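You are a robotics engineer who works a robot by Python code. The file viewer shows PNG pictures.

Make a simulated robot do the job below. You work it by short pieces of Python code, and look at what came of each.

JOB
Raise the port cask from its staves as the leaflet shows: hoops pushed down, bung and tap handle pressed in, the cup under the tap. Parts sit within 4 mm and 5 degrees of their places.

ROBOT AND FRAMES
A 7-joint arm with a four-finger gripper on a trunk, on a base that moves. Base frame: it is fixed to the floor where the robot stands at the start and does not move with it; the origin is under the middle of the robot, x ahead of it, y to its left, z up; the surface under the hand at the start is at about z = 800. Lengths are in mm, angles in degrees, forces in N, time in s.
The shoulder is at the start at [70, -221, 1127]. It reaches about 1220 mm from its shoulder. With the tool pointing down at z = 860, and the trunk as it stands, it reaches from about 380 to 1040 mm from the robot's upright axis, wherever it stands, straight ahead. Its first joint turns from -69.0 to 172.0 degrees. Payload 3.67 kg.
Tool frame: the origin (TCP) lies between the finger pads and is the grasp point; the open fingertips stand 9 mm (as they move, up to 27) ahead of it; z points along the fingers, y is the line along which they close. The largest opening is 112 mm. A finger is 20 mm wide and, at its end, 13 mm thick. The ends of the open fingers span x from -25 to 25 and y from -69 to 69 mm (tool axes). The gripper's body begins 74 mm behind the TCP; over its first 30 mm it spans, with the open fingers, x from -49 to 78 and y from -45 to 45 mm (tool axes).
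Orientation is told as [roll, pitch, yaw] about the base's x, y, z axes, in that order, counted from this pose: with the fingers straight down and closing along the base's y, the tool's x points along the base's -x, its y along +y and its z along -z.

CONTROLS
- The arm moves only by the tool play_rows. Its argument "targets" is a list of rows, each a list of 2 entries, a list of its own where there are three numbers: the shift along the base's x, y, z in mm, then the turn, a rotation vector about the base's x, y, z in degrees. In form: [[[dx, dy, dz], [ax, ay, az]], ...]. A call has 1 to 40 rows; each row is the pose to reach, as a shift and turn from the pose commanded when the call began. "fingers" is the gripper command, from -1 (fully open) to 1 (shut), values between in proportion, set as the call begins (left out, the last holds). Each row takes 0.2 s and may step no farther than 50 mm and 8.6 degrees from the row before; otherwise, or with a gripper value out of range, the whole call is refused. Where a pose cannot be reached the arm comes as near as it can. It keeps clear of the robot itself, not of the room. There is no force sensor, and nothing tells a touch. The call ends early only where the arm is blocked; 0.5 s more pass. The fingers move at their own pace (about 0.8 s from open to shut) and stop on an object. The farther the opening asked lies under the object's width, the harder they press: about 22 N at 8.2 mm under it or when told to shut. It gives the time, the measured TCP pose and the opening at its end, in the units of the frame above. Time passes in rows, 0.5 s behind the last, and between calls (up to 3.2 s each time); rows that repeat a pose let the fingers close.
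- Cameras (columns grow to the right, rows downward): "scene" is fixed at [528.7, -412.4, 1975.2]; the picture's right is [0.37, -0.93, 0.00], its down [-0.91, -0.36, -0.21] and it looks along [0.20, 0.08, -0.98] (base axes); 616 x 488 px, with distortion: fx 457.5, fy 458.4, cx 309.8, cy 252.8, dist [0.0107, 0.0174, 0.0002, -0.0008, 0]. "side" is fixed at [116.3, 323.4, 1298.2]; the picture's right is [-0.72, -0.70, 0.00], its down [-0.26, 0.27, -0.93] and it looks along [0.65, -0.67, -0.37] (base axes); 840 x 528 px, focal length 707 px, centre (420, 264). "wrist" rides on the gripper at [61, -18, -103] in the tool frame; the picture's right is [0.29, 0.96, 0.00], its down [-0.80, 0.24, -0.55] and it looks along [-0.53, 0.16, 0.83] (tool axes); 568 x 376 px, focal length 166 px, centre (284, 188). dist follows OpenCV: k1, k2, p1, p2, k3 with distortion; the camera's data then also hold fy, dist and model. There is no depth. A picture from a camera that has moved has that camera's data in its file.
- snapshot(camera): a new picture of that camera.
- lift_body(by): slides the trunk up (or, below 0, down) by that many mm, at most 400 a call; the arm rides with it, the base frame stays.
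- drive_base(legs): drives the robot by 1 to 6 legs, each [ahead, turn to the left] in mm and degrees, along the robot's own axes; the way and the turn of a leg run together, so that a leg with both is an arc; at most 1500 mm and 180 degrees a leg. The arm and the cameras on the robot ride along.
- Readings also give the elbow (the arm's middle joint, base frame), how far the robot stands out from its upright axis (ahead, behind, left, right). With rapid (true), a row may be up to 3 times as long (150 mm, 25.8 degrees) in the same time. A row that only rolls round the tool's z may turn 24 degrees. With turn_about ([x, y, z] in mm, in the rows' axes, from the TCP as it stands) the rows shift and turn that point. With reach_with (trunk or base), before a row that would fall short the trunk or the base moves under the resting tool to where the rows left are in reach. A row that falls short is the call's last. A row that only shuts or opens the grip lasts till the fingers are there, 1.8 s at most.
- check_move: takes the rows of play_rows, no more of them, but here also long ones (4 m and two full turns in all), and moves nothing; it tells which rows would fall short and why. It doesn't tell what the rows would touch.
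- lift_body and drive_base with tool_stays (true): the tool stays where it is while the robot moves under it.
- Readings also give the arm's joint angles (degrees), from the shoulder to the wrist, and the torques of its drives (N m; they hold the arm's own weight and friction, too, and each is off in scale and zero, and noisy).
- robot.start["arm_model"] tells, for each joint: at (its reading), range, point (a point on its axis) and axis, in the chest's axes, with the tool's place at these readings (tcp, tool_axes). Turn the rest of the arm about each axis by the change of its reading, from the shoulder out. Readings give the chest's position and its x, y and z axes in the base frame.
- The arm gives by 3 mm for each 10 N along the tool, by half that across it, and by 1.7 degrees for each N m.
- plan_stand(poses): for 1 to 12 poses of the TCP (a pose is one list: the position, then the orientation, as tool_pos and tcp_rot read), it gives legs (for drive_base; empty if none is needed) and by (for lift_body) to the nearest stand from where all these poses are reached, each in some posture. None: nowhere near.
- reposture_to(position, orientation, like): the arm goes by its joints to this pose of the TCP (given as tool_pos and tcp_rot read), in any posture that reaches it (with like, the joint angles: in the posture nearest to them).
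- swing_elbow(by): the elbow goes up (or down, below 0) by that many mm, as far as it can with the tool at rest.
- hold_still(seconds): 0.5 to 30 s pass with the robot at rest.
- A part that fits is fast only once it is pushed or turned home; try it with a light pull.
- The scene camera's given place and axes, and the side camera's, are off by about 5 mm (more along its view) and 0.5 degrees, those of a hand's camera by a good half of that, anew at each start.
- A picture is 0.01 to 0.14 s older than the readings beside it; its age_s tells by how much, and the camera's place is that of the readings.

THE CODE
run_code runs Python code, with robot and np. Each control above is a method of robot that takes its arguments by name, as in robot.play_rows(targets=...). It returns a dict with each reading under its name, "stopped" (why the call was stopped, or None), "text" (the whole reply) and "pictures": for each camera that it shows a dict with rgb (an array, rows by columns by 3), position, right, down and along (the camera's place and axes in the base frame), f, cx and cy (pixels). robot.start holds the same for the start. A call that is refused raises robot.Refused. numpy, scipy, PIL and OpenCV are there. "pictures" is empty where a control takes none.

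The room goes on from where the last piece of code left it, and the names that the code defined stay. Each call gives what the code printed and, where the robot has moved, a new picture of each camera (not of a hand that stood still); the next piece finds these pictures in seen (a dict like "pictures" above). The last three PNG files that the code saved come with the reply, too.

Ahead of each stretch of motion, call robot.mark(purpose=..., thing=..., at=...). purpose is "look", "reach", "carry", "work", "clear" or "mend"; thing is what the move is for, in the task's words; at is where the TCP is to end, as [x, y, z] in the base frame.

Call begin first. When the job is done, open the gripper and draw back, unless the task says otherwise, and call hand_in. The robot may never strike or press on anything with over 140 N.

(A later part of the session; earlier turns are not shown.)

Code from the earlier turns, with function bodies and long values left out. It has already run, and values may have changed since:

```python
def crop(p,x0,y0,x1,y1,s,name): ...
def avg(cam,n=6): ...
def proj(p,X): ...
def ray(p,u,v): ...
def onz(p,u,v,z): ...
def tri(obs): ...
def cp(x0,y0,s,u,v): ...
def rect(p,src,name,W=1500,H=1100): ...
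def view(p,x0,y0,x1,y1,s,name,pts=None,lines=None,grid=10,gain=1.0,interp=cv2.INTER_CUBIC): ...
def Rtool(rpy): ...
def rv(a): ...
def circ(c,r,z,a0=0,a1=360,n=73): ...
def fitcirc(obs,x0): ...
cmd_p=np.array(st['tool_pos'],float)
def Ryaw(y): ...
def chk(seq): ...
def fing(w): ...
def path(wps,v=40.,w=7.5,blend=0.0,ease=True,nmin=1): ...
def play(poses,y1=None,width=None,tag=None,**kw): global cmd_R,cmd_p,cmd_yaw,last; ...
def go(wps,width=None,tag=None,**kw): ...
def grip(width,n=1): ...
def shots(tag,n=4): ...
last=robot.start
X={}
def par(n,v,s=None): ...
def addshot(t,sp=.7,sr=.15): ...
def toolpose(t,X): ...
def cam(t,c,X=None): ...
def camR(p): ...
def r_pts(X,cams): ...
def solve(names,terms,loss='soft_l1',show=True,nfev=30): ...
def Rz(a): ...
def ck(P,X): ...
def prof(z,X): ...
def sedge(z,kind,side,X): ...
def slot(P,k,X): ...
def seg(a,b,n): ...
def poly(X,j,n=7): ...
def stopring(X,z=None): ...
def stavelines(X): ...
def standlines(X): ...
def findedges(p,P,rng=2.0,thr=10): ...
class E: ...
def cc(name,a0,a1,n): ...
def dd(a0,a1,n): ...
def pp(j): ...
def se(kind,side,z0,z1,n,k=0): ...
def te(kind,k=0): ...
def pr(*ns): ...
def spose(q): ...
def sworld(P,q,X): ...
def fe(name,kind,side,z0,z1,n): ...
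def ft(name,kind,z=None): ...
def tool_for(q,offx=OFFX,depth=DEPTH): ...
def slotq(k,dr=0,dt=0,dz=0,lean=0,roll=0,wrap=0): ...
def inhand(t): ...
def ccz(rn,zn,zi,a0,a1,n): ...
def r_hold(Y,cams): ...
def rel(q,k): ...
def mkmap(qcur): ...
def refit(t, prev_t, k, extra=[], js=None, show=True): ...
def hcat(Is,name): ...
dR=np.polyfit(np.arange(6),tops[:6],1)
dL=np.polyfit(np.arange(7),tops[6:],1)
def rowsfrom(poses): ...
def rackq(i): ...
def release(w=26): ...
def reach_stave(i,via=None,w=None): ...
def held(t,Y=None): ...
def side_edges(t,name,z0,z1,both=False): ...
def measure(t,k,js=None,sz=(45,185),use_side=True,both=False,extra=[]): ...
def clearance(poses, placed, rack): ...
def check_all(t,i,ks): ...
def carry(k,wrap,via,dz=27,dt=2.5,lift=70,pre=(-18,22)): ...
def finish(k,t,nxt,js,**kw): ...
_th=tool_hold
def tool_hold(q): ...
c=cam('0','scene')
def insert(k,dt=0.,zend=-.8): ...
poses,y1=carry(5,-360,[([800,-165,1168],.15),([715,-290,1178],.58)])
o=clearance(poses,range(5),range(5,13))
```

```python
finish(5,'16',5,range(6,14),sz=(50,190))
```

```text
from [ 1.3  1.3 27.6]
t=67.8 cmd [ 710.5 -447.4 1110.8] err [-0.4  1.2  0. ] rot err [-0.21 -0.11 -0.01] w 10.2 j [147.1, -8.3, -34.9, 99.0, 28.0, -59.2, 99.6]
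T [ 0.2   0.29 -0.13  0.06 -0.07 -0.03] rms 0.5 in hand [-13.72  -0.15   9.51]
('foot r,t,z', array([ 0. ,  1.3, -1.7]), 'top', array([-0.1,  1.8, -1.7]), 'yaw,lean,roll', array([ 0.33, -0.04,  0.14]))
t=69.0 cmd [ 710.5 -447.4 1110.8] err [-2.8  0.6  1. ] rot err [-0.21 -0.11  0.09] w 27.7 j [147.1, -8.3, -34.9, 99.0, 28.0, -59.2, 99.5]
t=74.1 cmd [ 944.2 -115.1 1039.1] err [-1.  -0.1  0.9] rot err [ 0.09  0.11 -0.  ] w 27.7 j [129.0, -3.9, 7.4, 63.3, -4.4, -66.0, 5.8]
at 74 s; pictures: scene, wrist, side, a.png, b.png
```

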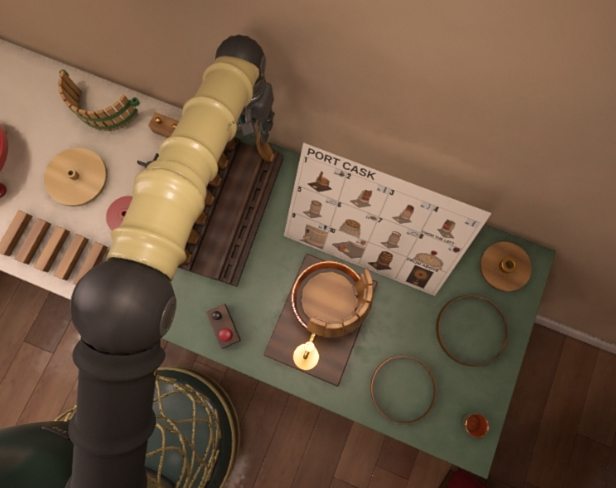

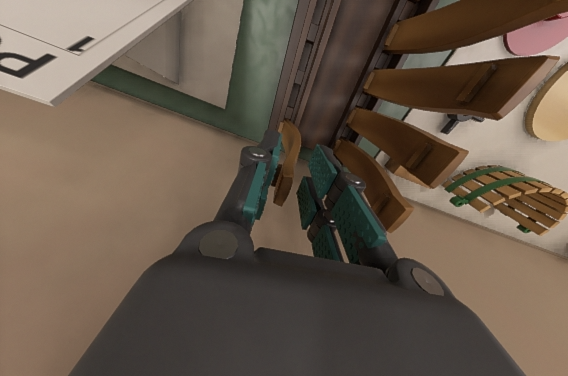

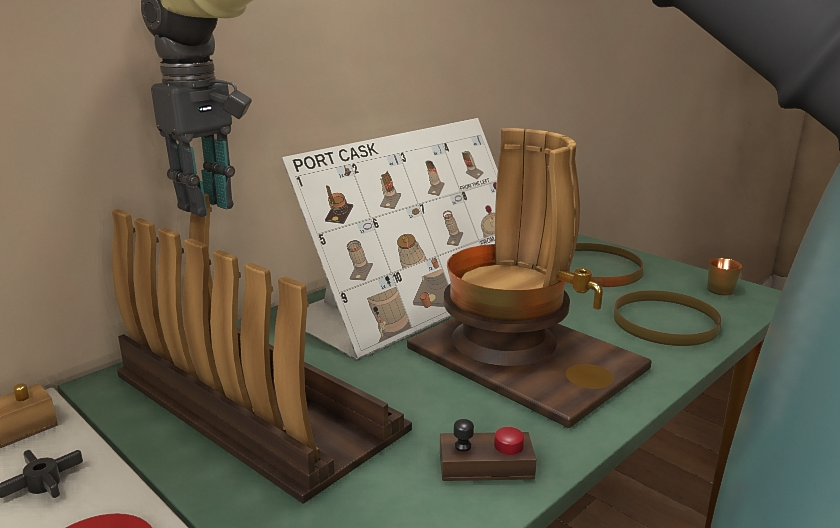

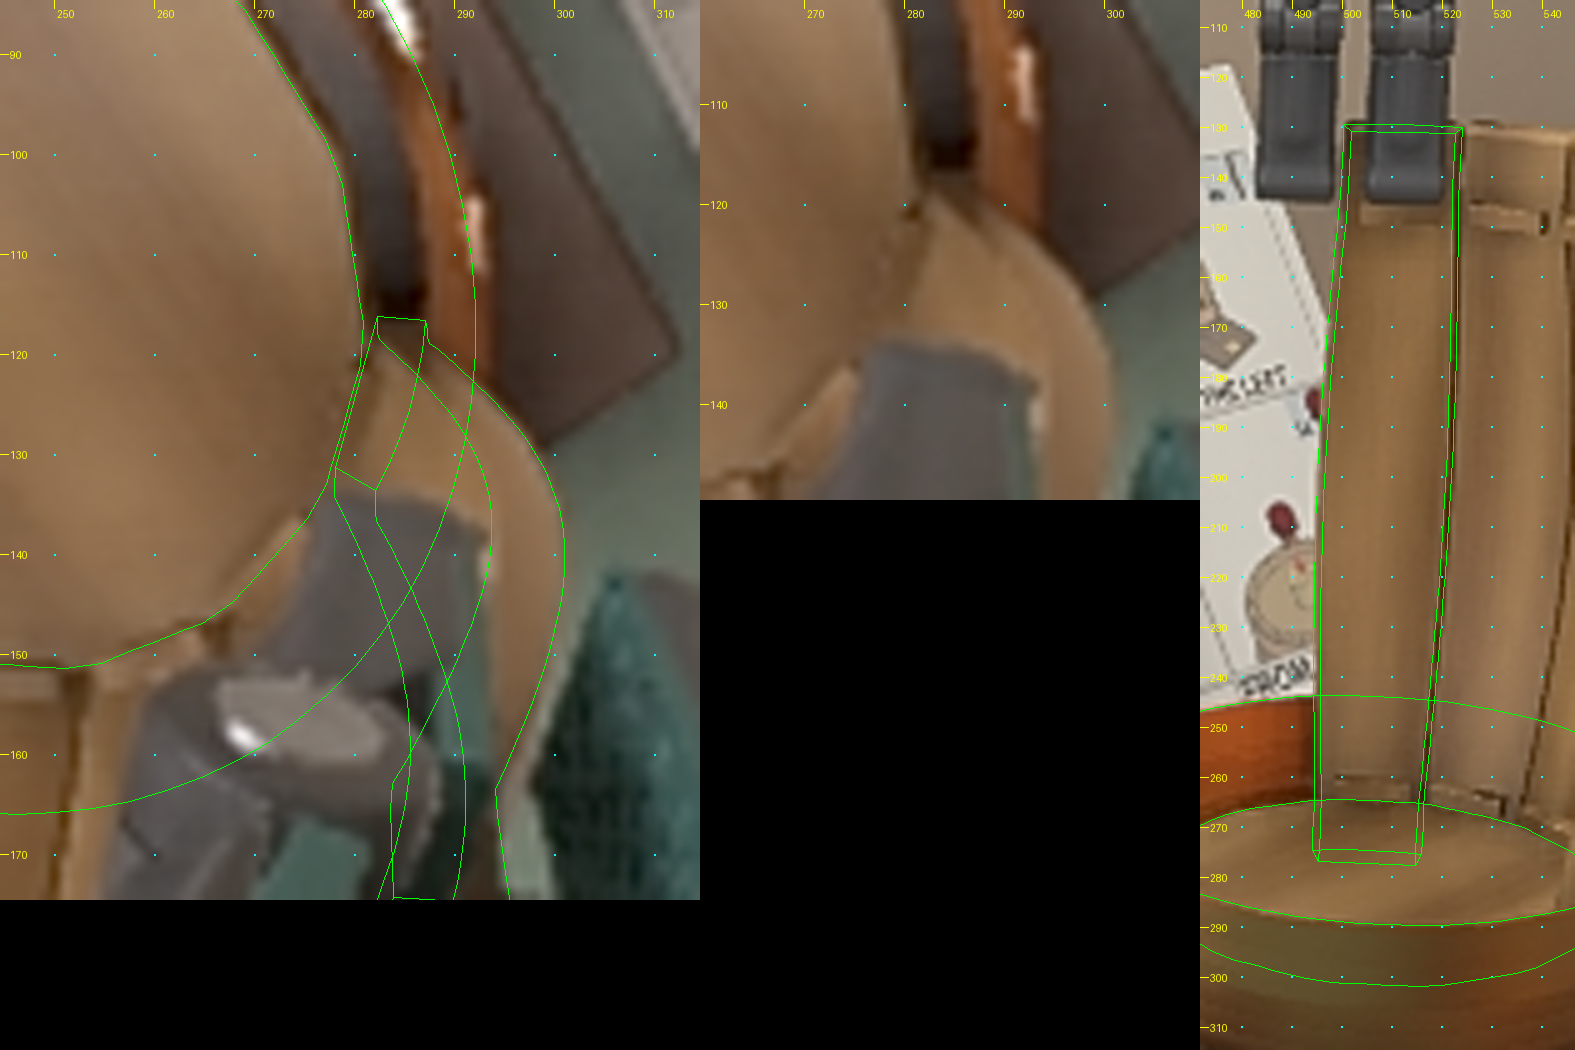

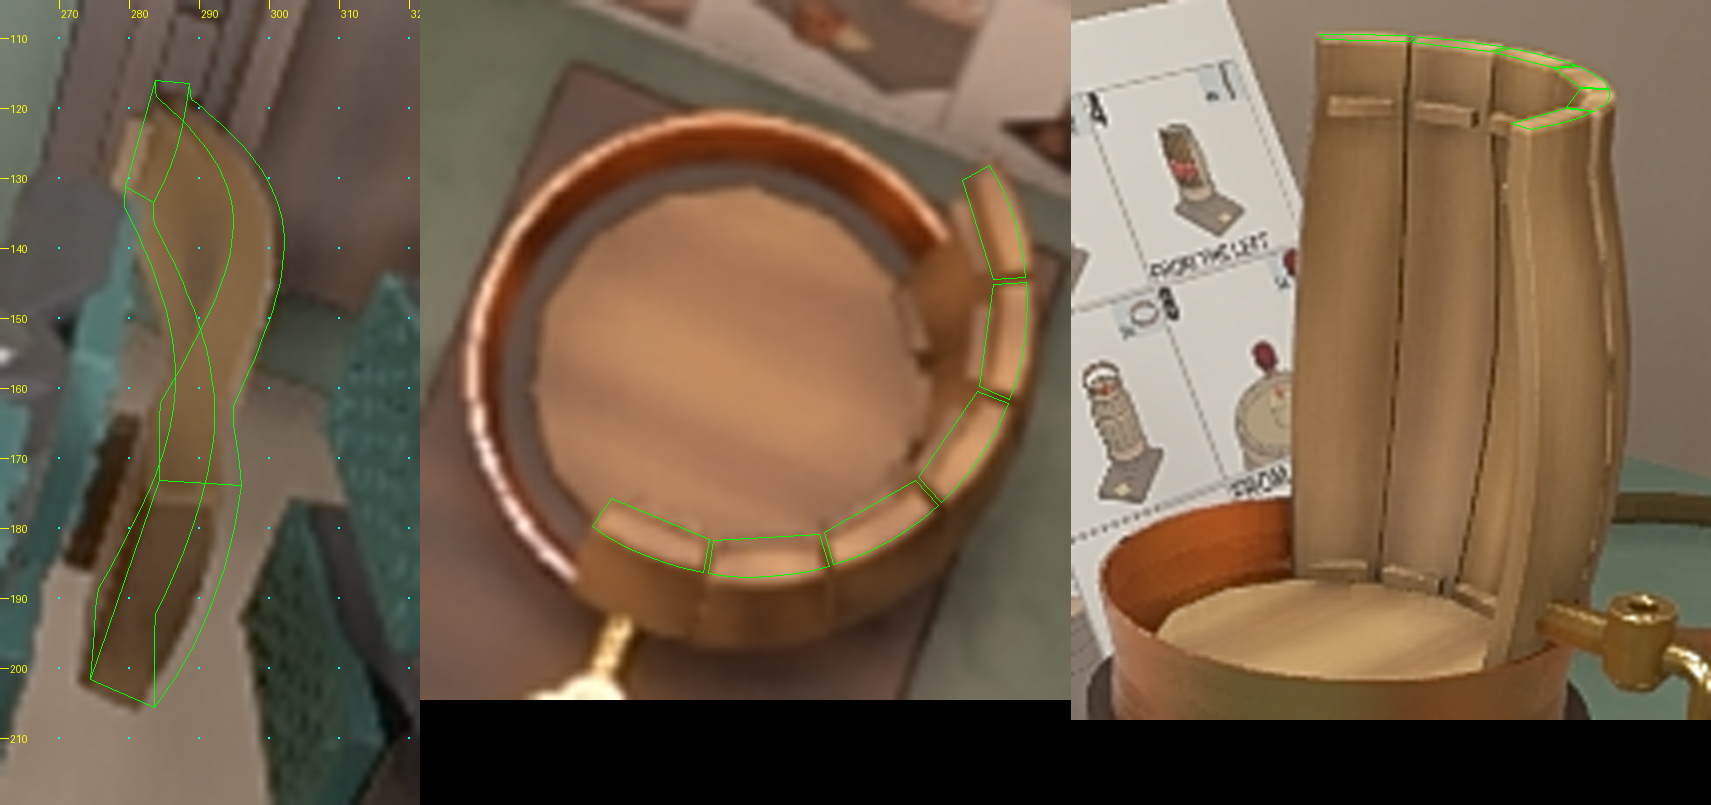

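```python
poses,y1=carry(6,-360,[([830,-150,1168],.2),([725,-275,1178],.62)],pre=(-10,26))
o=clearance(poses,range(6),range(6,13)); assert o[:-6].min()>4
grip(0); play(poses,y1)
shots('17'); measure('17',6,js=range(7,14),sz=(30,190))
```

```text
staves [223 211 199 187 176 165 154 143 132 121 110  99  88  77  67  56  46  36  26  17  12   7   6   4] 
rim [128 115 102  89  76  64  52  41  34  27  22  21  20  20  21  21  21  21  20  17   8   5   4   2] rack min 89.0 leaflet min 41.0
t=74.9 cmd [ 944.2 -115.1 1039.1] err [-1.2 -0.7  0.6] rot err [-0.11  0.09 -0.1 ] w 10.3 j [129.0, -3.9, 7.3, 63.3, -4.4, -65.9, 5.8]
t=79.7 cmd [ 725.6 -417.9 1139.2] err [-1.9 -1.2  0.1] rot err [0.25 0.05 0.3 ] w 10.3 j [150.4, -6.7, -29.6, 97.0, 22.5, -60.4, 80.8]
T [ 0.25  0.6  -0.52  0.07 -0.06  0.01] rms 0.69 in hand [-13.62   0.07   8.29]
('foot r,t,z', array([ 0.1,  2. , 27.7]), 'top', array([ 0.3,  1.7, 27.7]), 'yaw,lean,roll', array([ 0.29,  0.06, -0.08]))
at 80 s; pictures: scene, wrist, side, a.png
```

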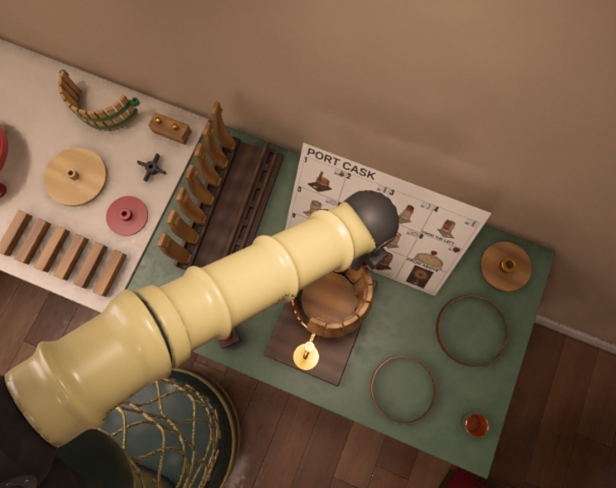

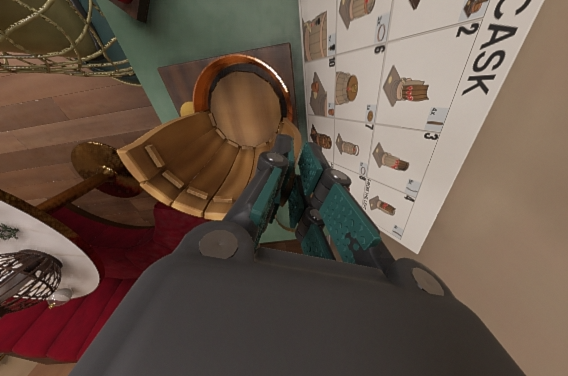

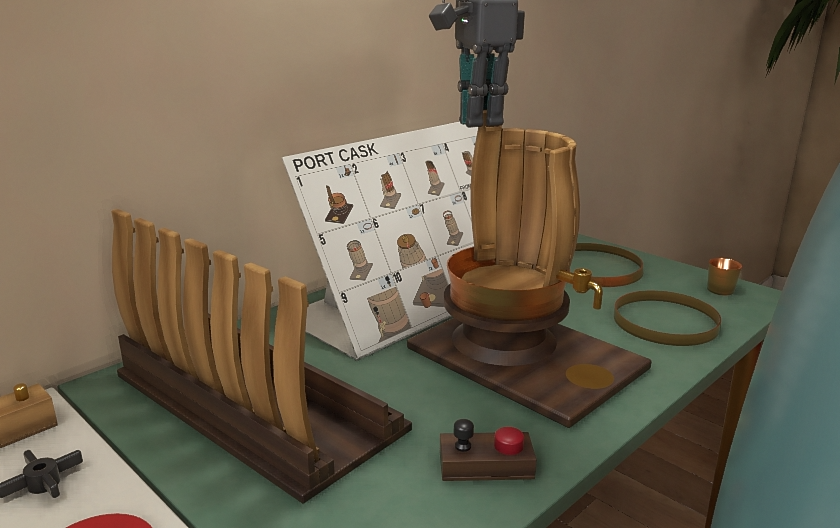

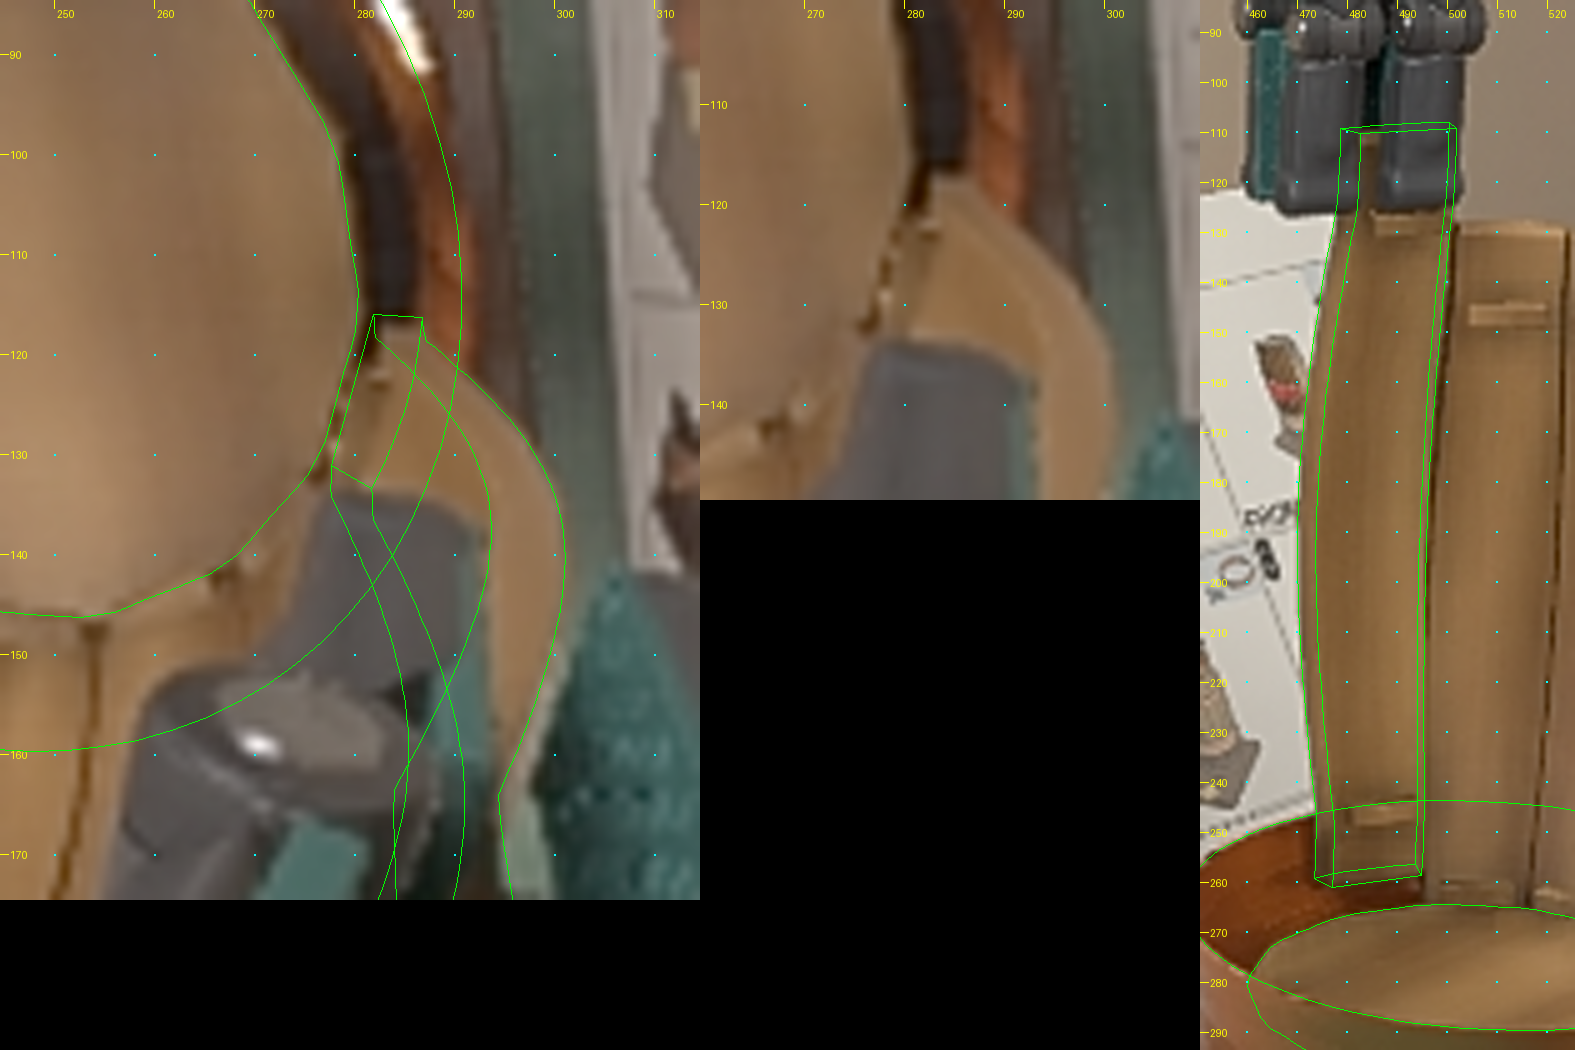

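```python
_ins=insert
def insert(k,dt=-.5,zend=-.4):
    X['h'][2]=.5*X['h'][2]+.5*(cmd_p[2]-9.3)
    return _ins(k,dt,zend)
finish(6,'18',6,range(7,14),sz=(50,190))
```

```text
from [ 0.1  2.  27.3]
t=80.9 cmd [ 724.8 -420.  1111.4] err [-2.1 -0.5  0.1] rot err [-0.19 -0.12  0.19] w 10.3 j [149.1, -6.5, -29.2, 98.5, 23.1, -57.3, 80.6]
T [ 0.08  0.06 -0.41 -0.03 -0.08 -0.02] rms 0.44 in hand [-13.49  -0.26   9.16]
('foot r,t,z', array([-1.7,  1.1, -0.8]), 'top', array([-0.5, -0.2, -0.8]), 'yaw,lean,roll', array([-0.46,  0.33, -0.34]))
t=81.6 cmd [ 724.8 -420.  1111.4] err [-3.1 -0.7 -0.7] rot err [-0.19 -0.12  0.19] w 27.8 j [149.1, -6.5, -29.2, 98.6, 23.1, -57.2, 80.6]
t=86.0 cmd [ 614.4  -26.7 1039.1] err [-2.1  0.6 -0.8] rot err [-0.2  -0.01 -0.  ] w 27.8 j [158.9, -7.7, 18.6, 116.0, -1.1, -41.9, 17.1]
at 86 s; pictures: scene, wrist, side, a.png, b.png
```

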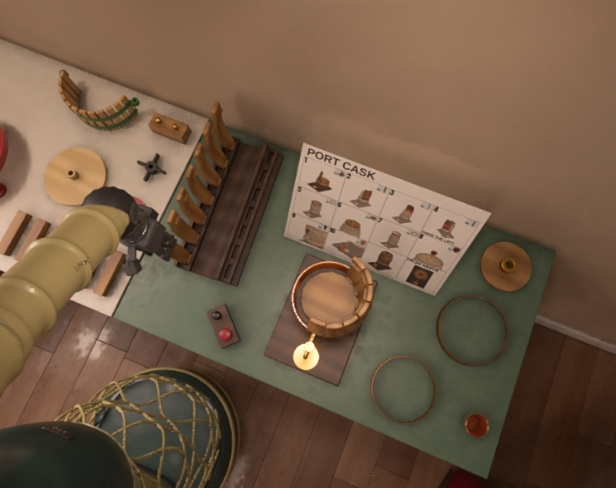

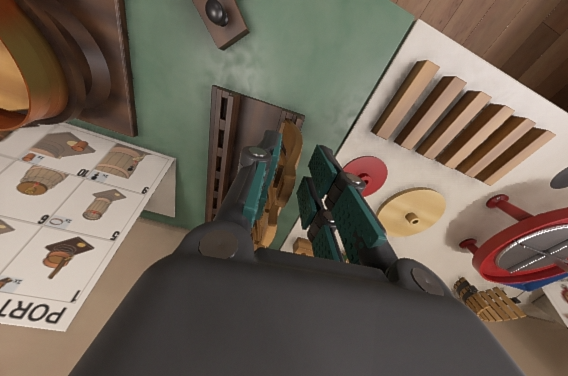

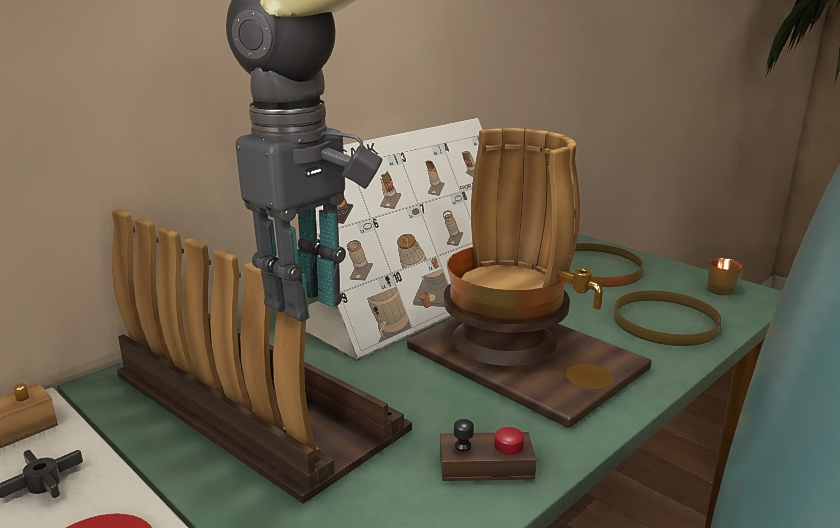

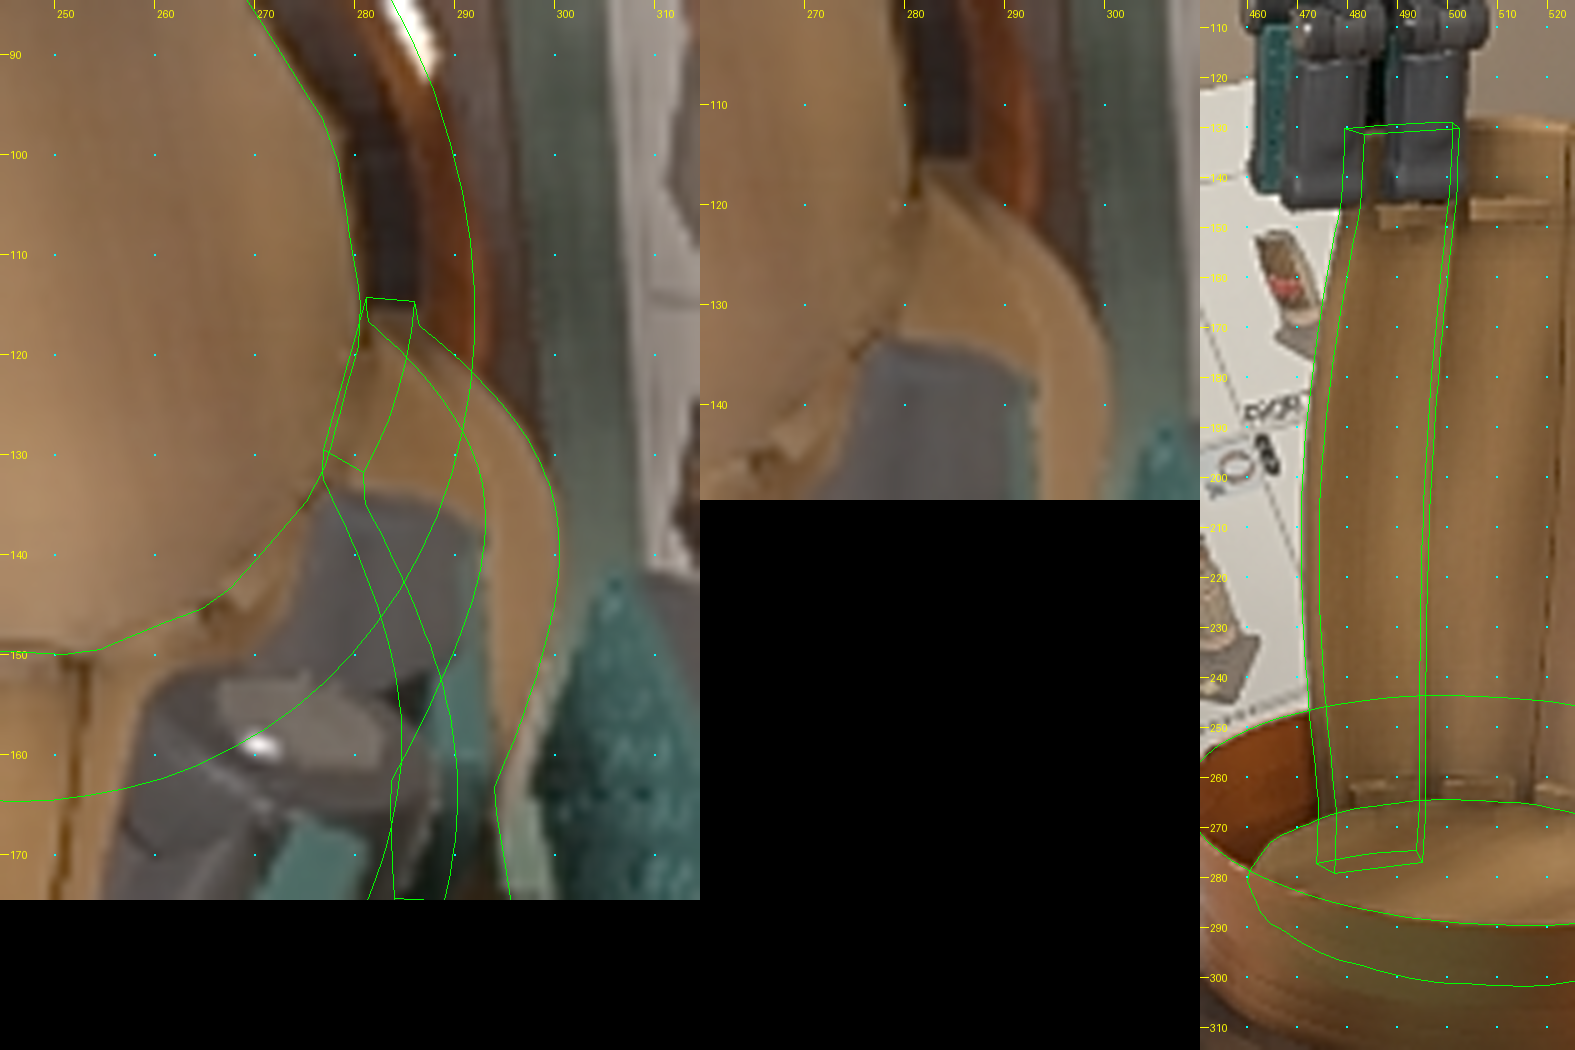

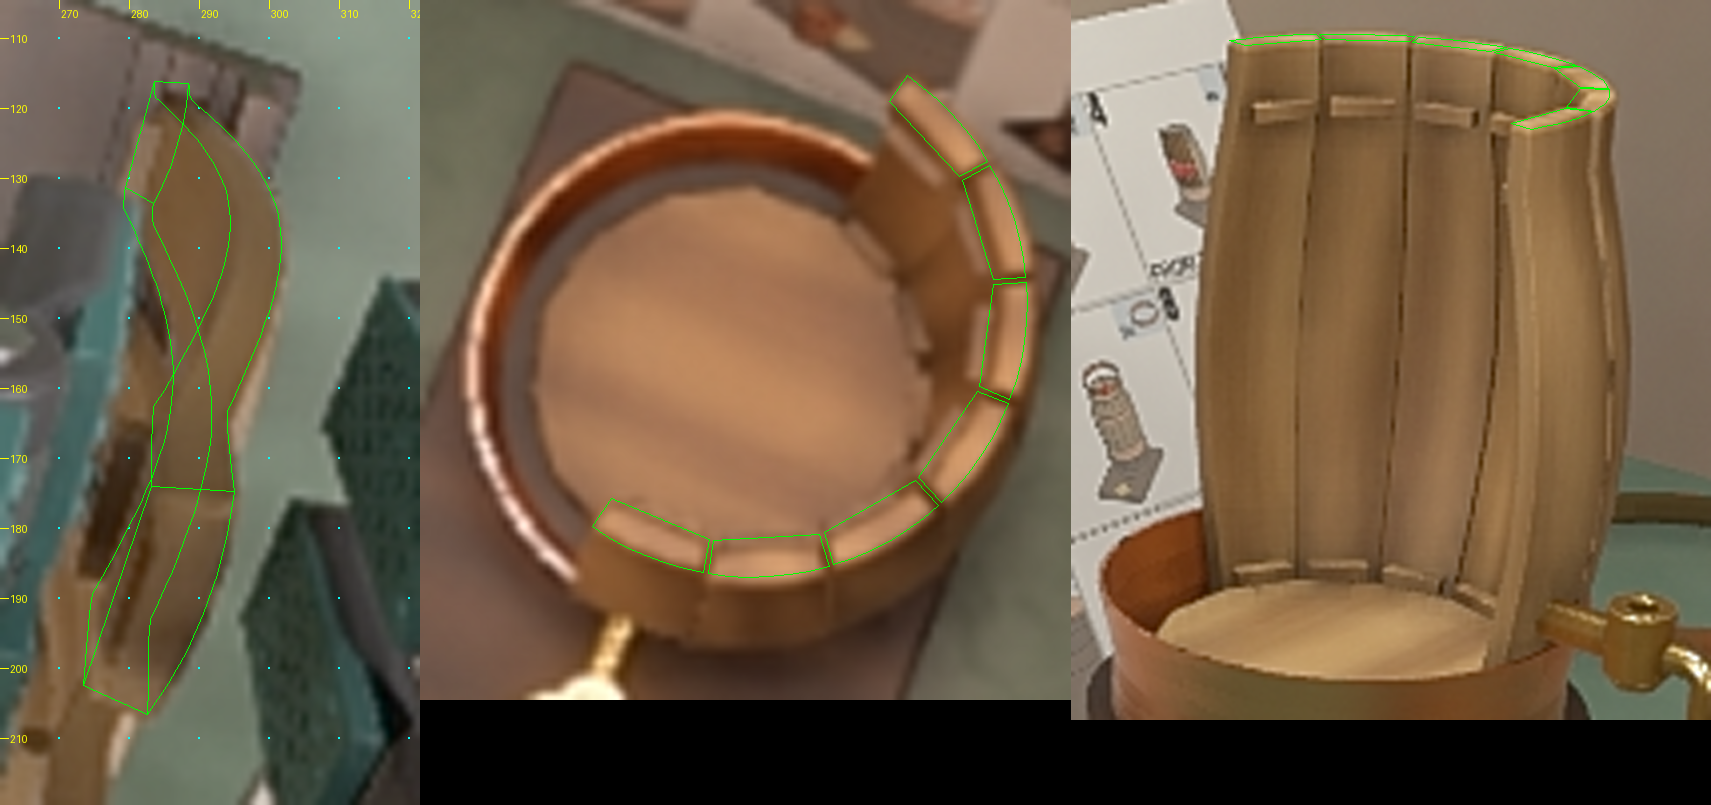

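```python
poses,y1=carry(7,-360,[([635,-120,1165],.2),([690,-280,1178],.7)],pre=(0,32))
o=clearance(poses,range(7),range(7,13)); assert o[:-6].min()>4
grip(0); play(poses,y1)
shots('19'); measure('19',7,js=range(8,14),sz=(30,190))
```

```text
staves [236 225 214 203 193 183 174 165 157 143 130 117 104  92  80  68  57  46  33  21  13   7   6   4] 
rim [155 142 129 117 104  92  80  68  57  46  37  29  24  21  21  21  21  20  18  16   7   5   4   2] rack min 14.0 leaflet min 93.0
t=86.8 cmd [ 614.4  -26.7 1039.1] err [-1.4  0.2 -0.8] rot err [-0.2  -0.01 -0.  ] w 10.4 j [158.9, -7.6, 18.6, 116.0, -1.1, -42.0, 17.1]
t=90.9 cmd [ 726.1 -385.9 1139.2] err [-1.7 -0.7  0.7] rot err [ 0.1   0.05 -0.02] w 10.4 j [153.6, -3.5, -22.1, 98.2, 15.2, -58.2, 63.8]
T [ 0.44  0.4  -0.11 -0.03  0.07  0.08] rms 0.4 in hand [-13.96  -0.08   9.27]
('foot r,t,z', array([ 2.4,  1.7, 27.1]), 'top', array([ 0.3,  1.8, 27.1]), 'yaw,lean,roll', array([-0.2 , -0.55,  0.02]))
at 91 s; pictures: scene, wrist, side, a.png
```

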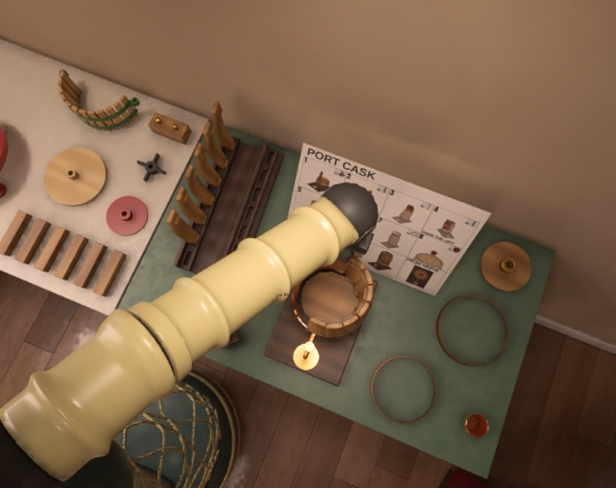

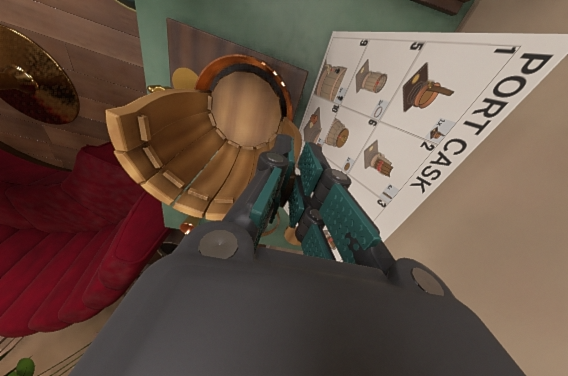

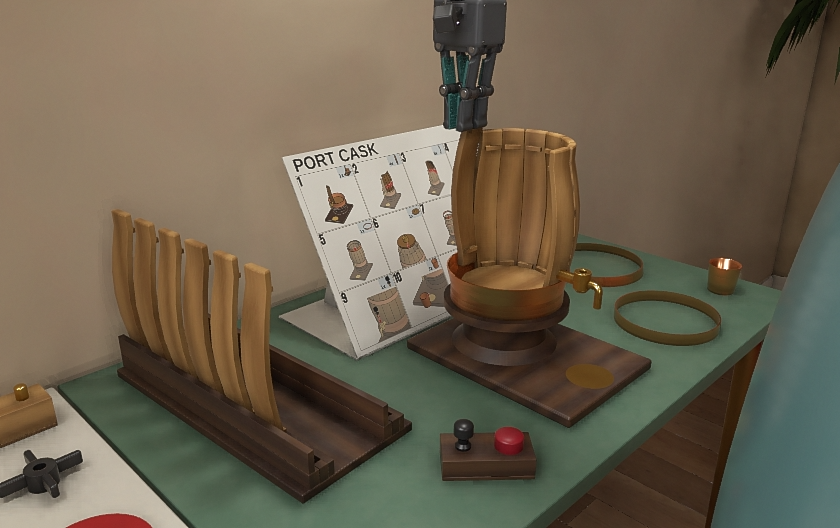

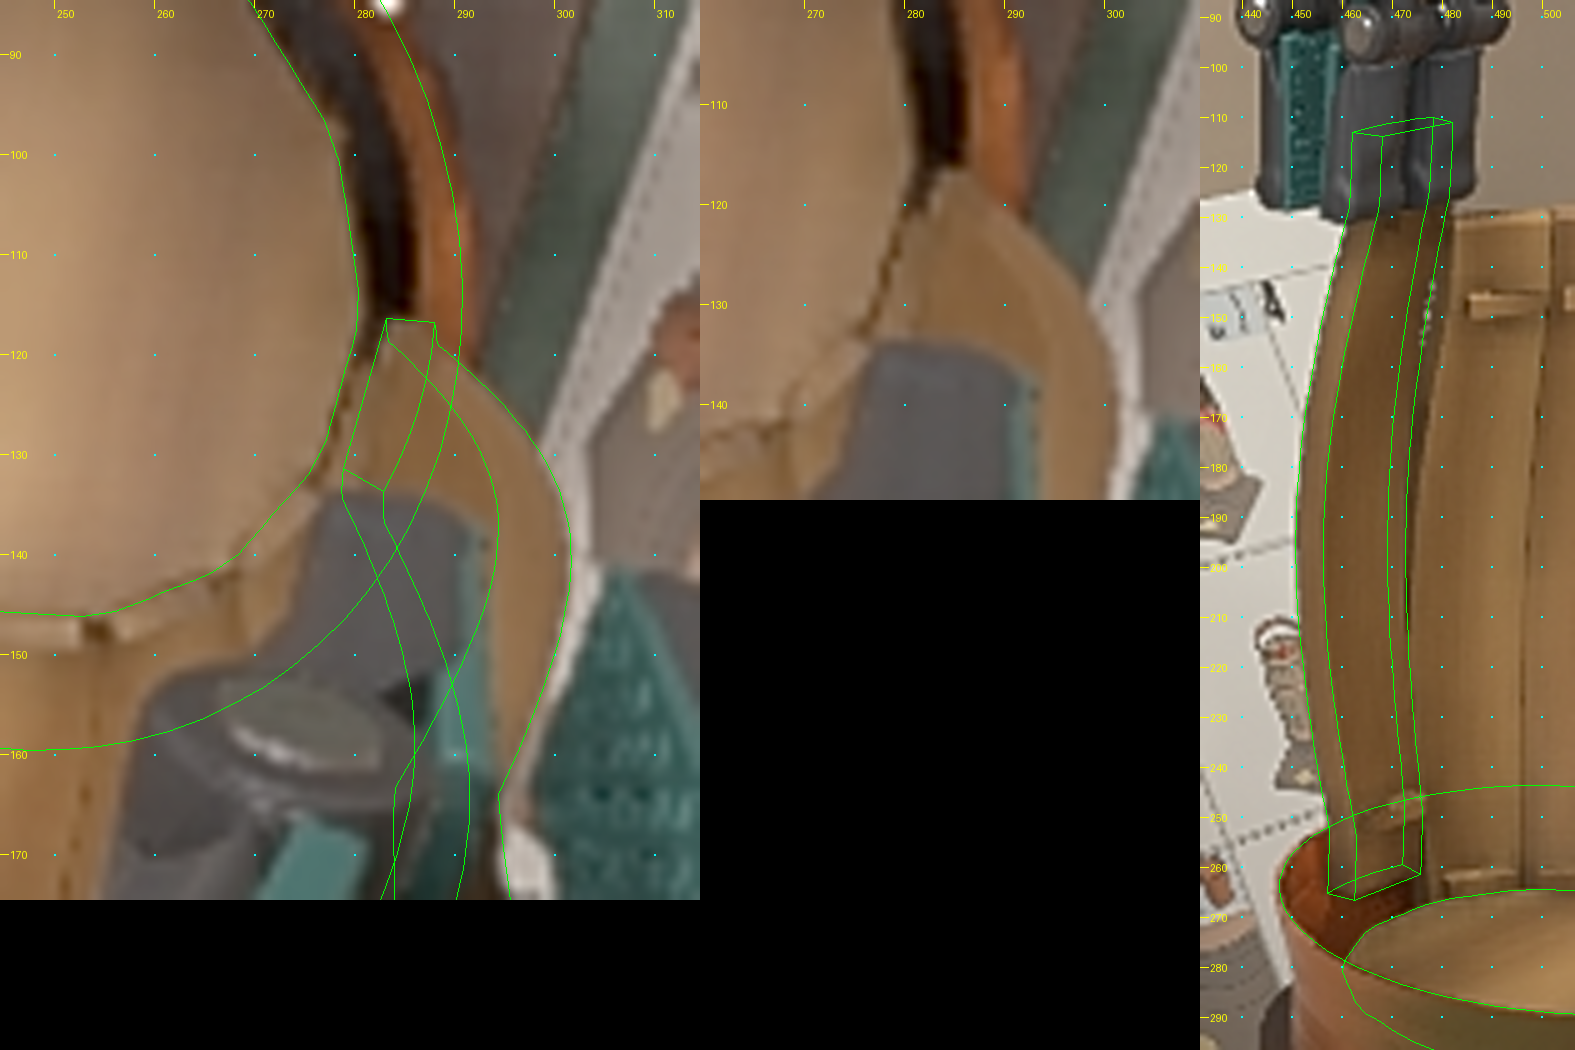

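```python
finish(7,'20',7,range(8,14),sz=(50,190))
```

```text
from [ 2.4  1.7 27.1]
t=92.1 cmd [ 726.2 -388.2 1111.8] err [-1.8  0.7 -0.1] rot err [ 0.08 -0.1  -0.22] w 10.4 j [152.0, -3.2, -21.8, 99.2, 15.4, -55.9, 63.5]
T [ 0.76  0.51 -0.13 -0.02 -0.    0.07] rms 0.58 in hand [-13.55  -0.04   8.97]
('foot r,t,z', array([-0.4,  0.6, -0.4]), 'top', array([ 0.4,  0.6, -0.4]), 'yaw,lean,roll', array([-0.71,  0.23,  0.02]))
t=92.7 cmd [ 726.2 -388.2 1111.8] err [-1.6  0.4 -0.2] rot err [ 0.08 -0.1  -0.22] w 27.6 j [151.9, -3.2, -21.8, 99.2, 15.4, -56.0, 63.5]
t=96.7 cmd [ 668.2  -23.2 1039.1] err [-3.  -0.7 -0.7] rot err [-0.1  -0.01 -0.2 ] w 27.6 j [154.6, -8.1, 17.0, 108.9, -1.6, -44.8, 16.4]
at 97 s; pictures: scene, wrist, side, a.png, b.png
```

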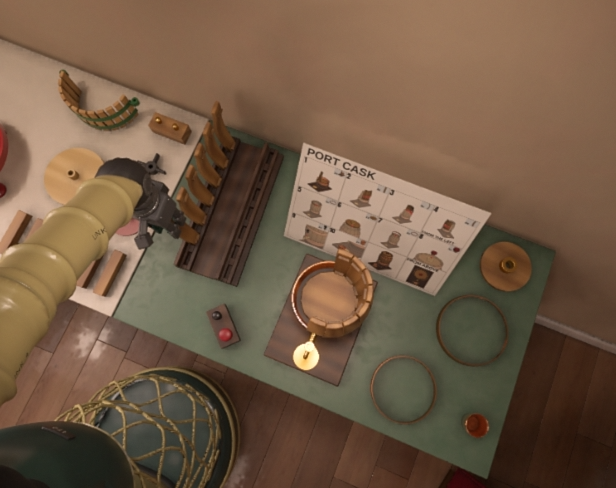

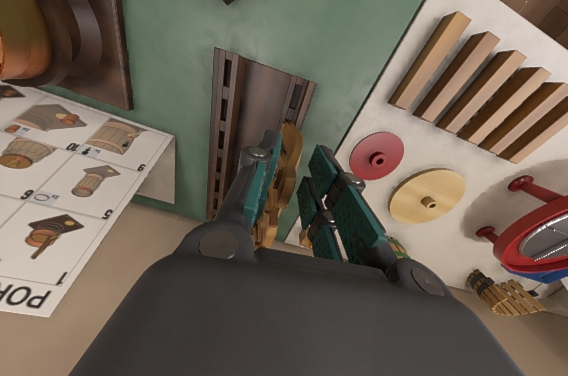

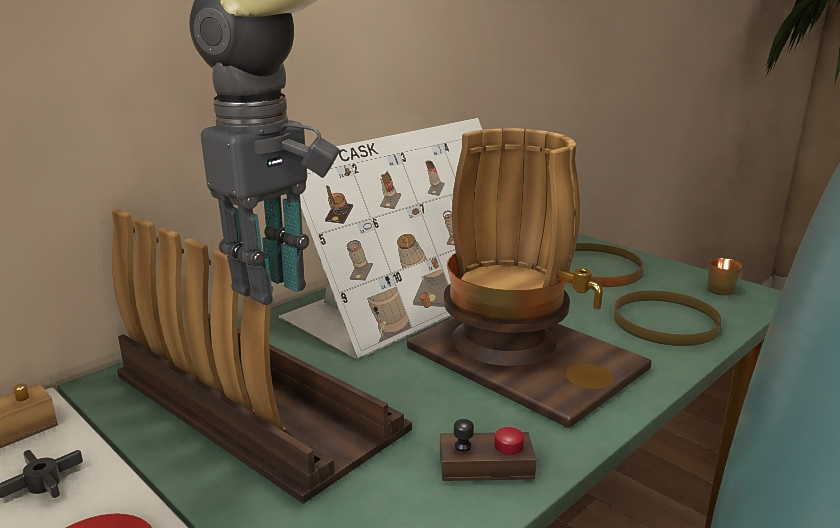

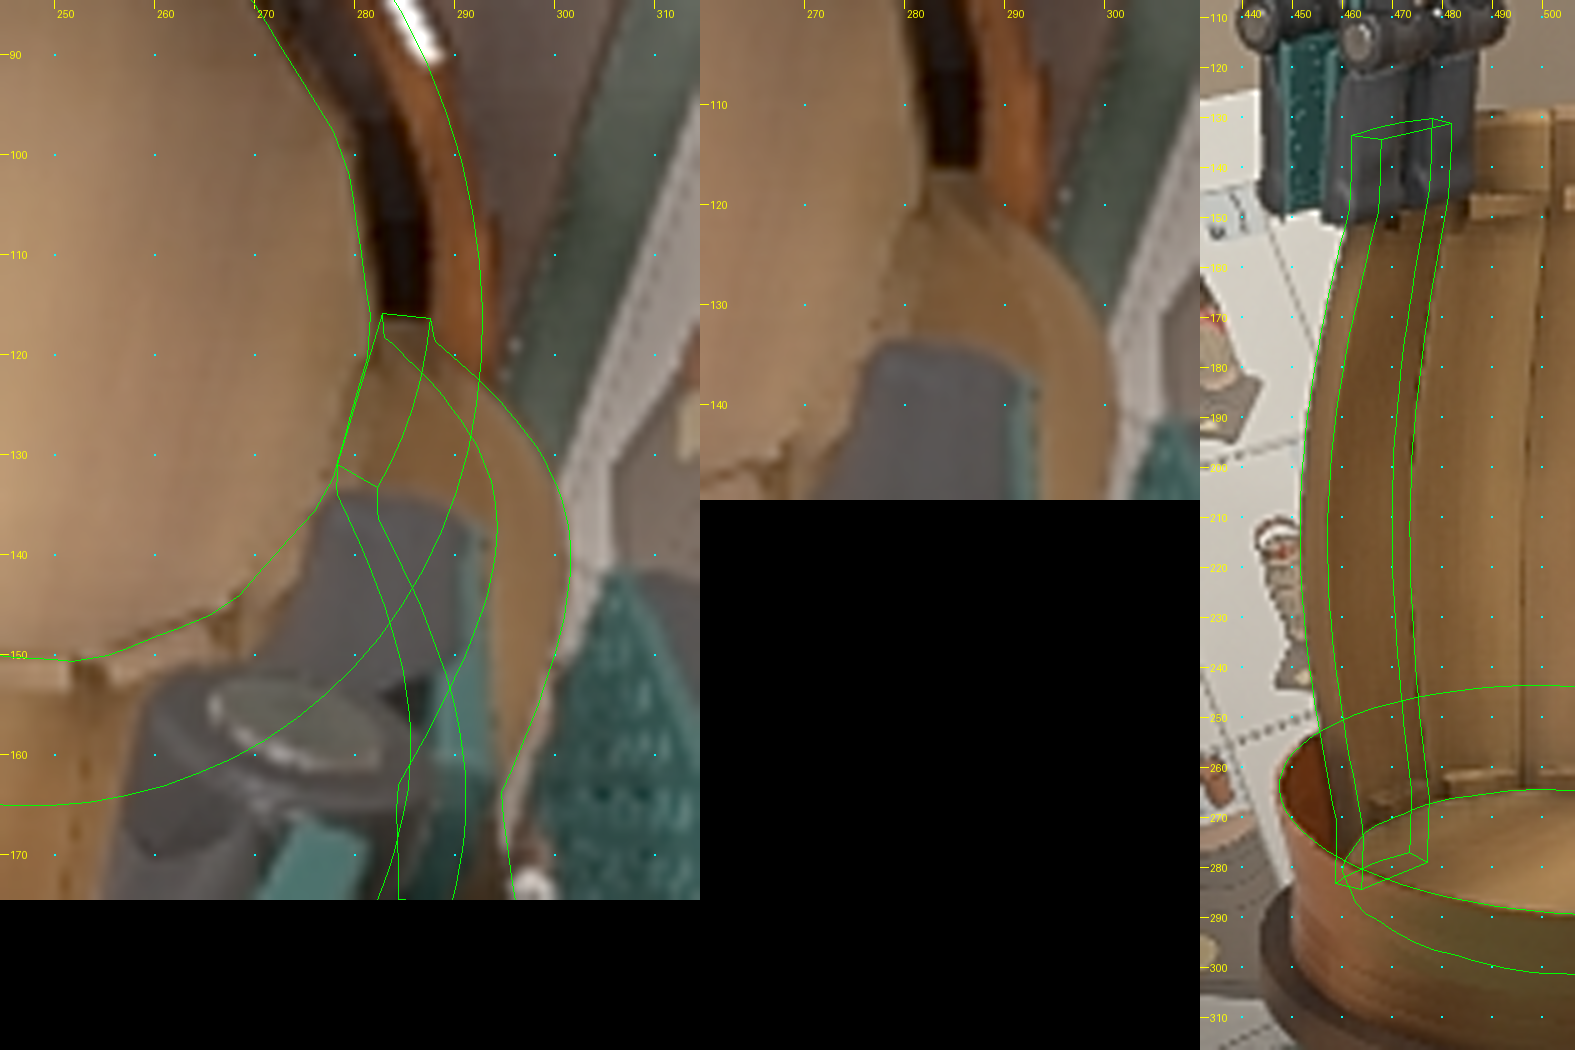

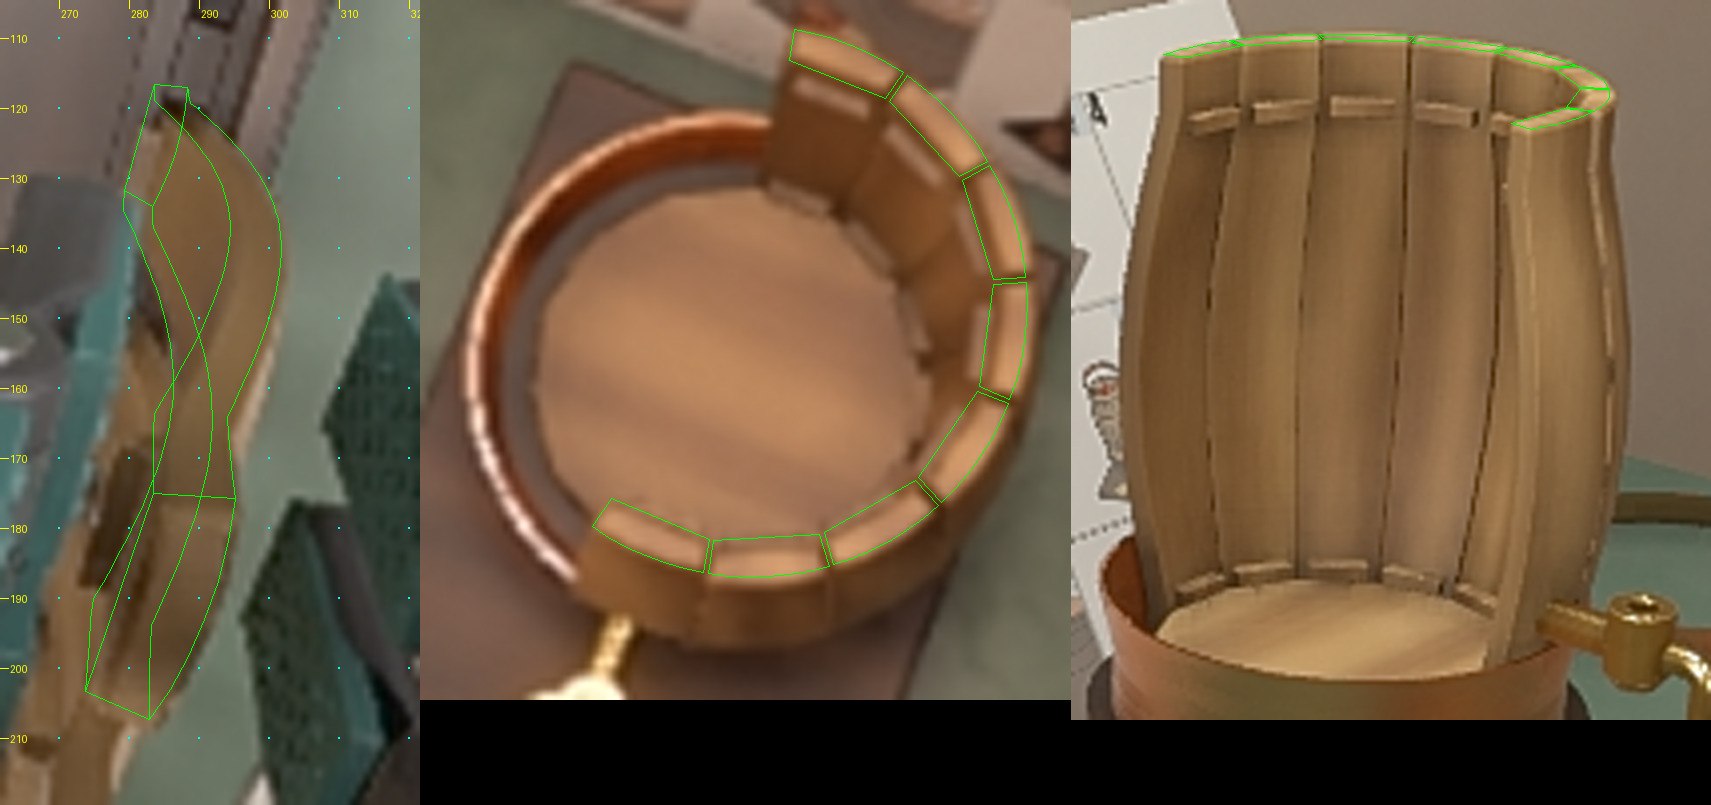

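```python
poses,y1=carry(8,-360,[([672,-115,1165],.2),([682,-250,1178],.7)],pre=(8,32))
o=clearance(poses,range(8),range(8,13)); assert o[:-6].min()>4
grip(0); play(poses,y1)
shots('21'); measure('21',8,js=range(9,14),sz=(30,190))
```

```text
staves [317 301 284 268 253 237 222 206 191 176 161 147 132 117 101  85  69  53  37  20  13   6   5   4] 
rim [245 231 217 203 187 172 157 141 126 112  97  83  69  55  43  32  24  21  18  16   6   5   4   2] rack min 14.0 leaflet min 96.0
t=97.2 cmd [ 668.2  -23.2 1039.1] err [-2.8 -0.9 -0.7] rot err [-0.1  -0.01 -0.2 ] w 10.4 j [154.6, -8.0, 17.0, 108.9, -1.6, -44.8, 16.4]
t=100.7 cmd [ 712.6 -356.8 1139.2] err [-3.6  1.6 -1.1] rot err [-0.07 -0.08  0.07] w 10.4 j [157.2, -0.3, -15.5, 101.4, 8.0, -56.1, 46.1]
T [ 0.02  0.04  0.01 -0.04  0.08  0.01] rms 0.37 in hand [-14.48  -0.08   9.3 ]
('foot r,t,z', array([ 1.6,  1. , 26.4]), 'top', array([-0.6,  2.4, 26.4]), 'yaw,lean,roll', array([-0.75, -0.59,  0.37]))
at 101 s; pictures: scene, wrist, side, a.png
```

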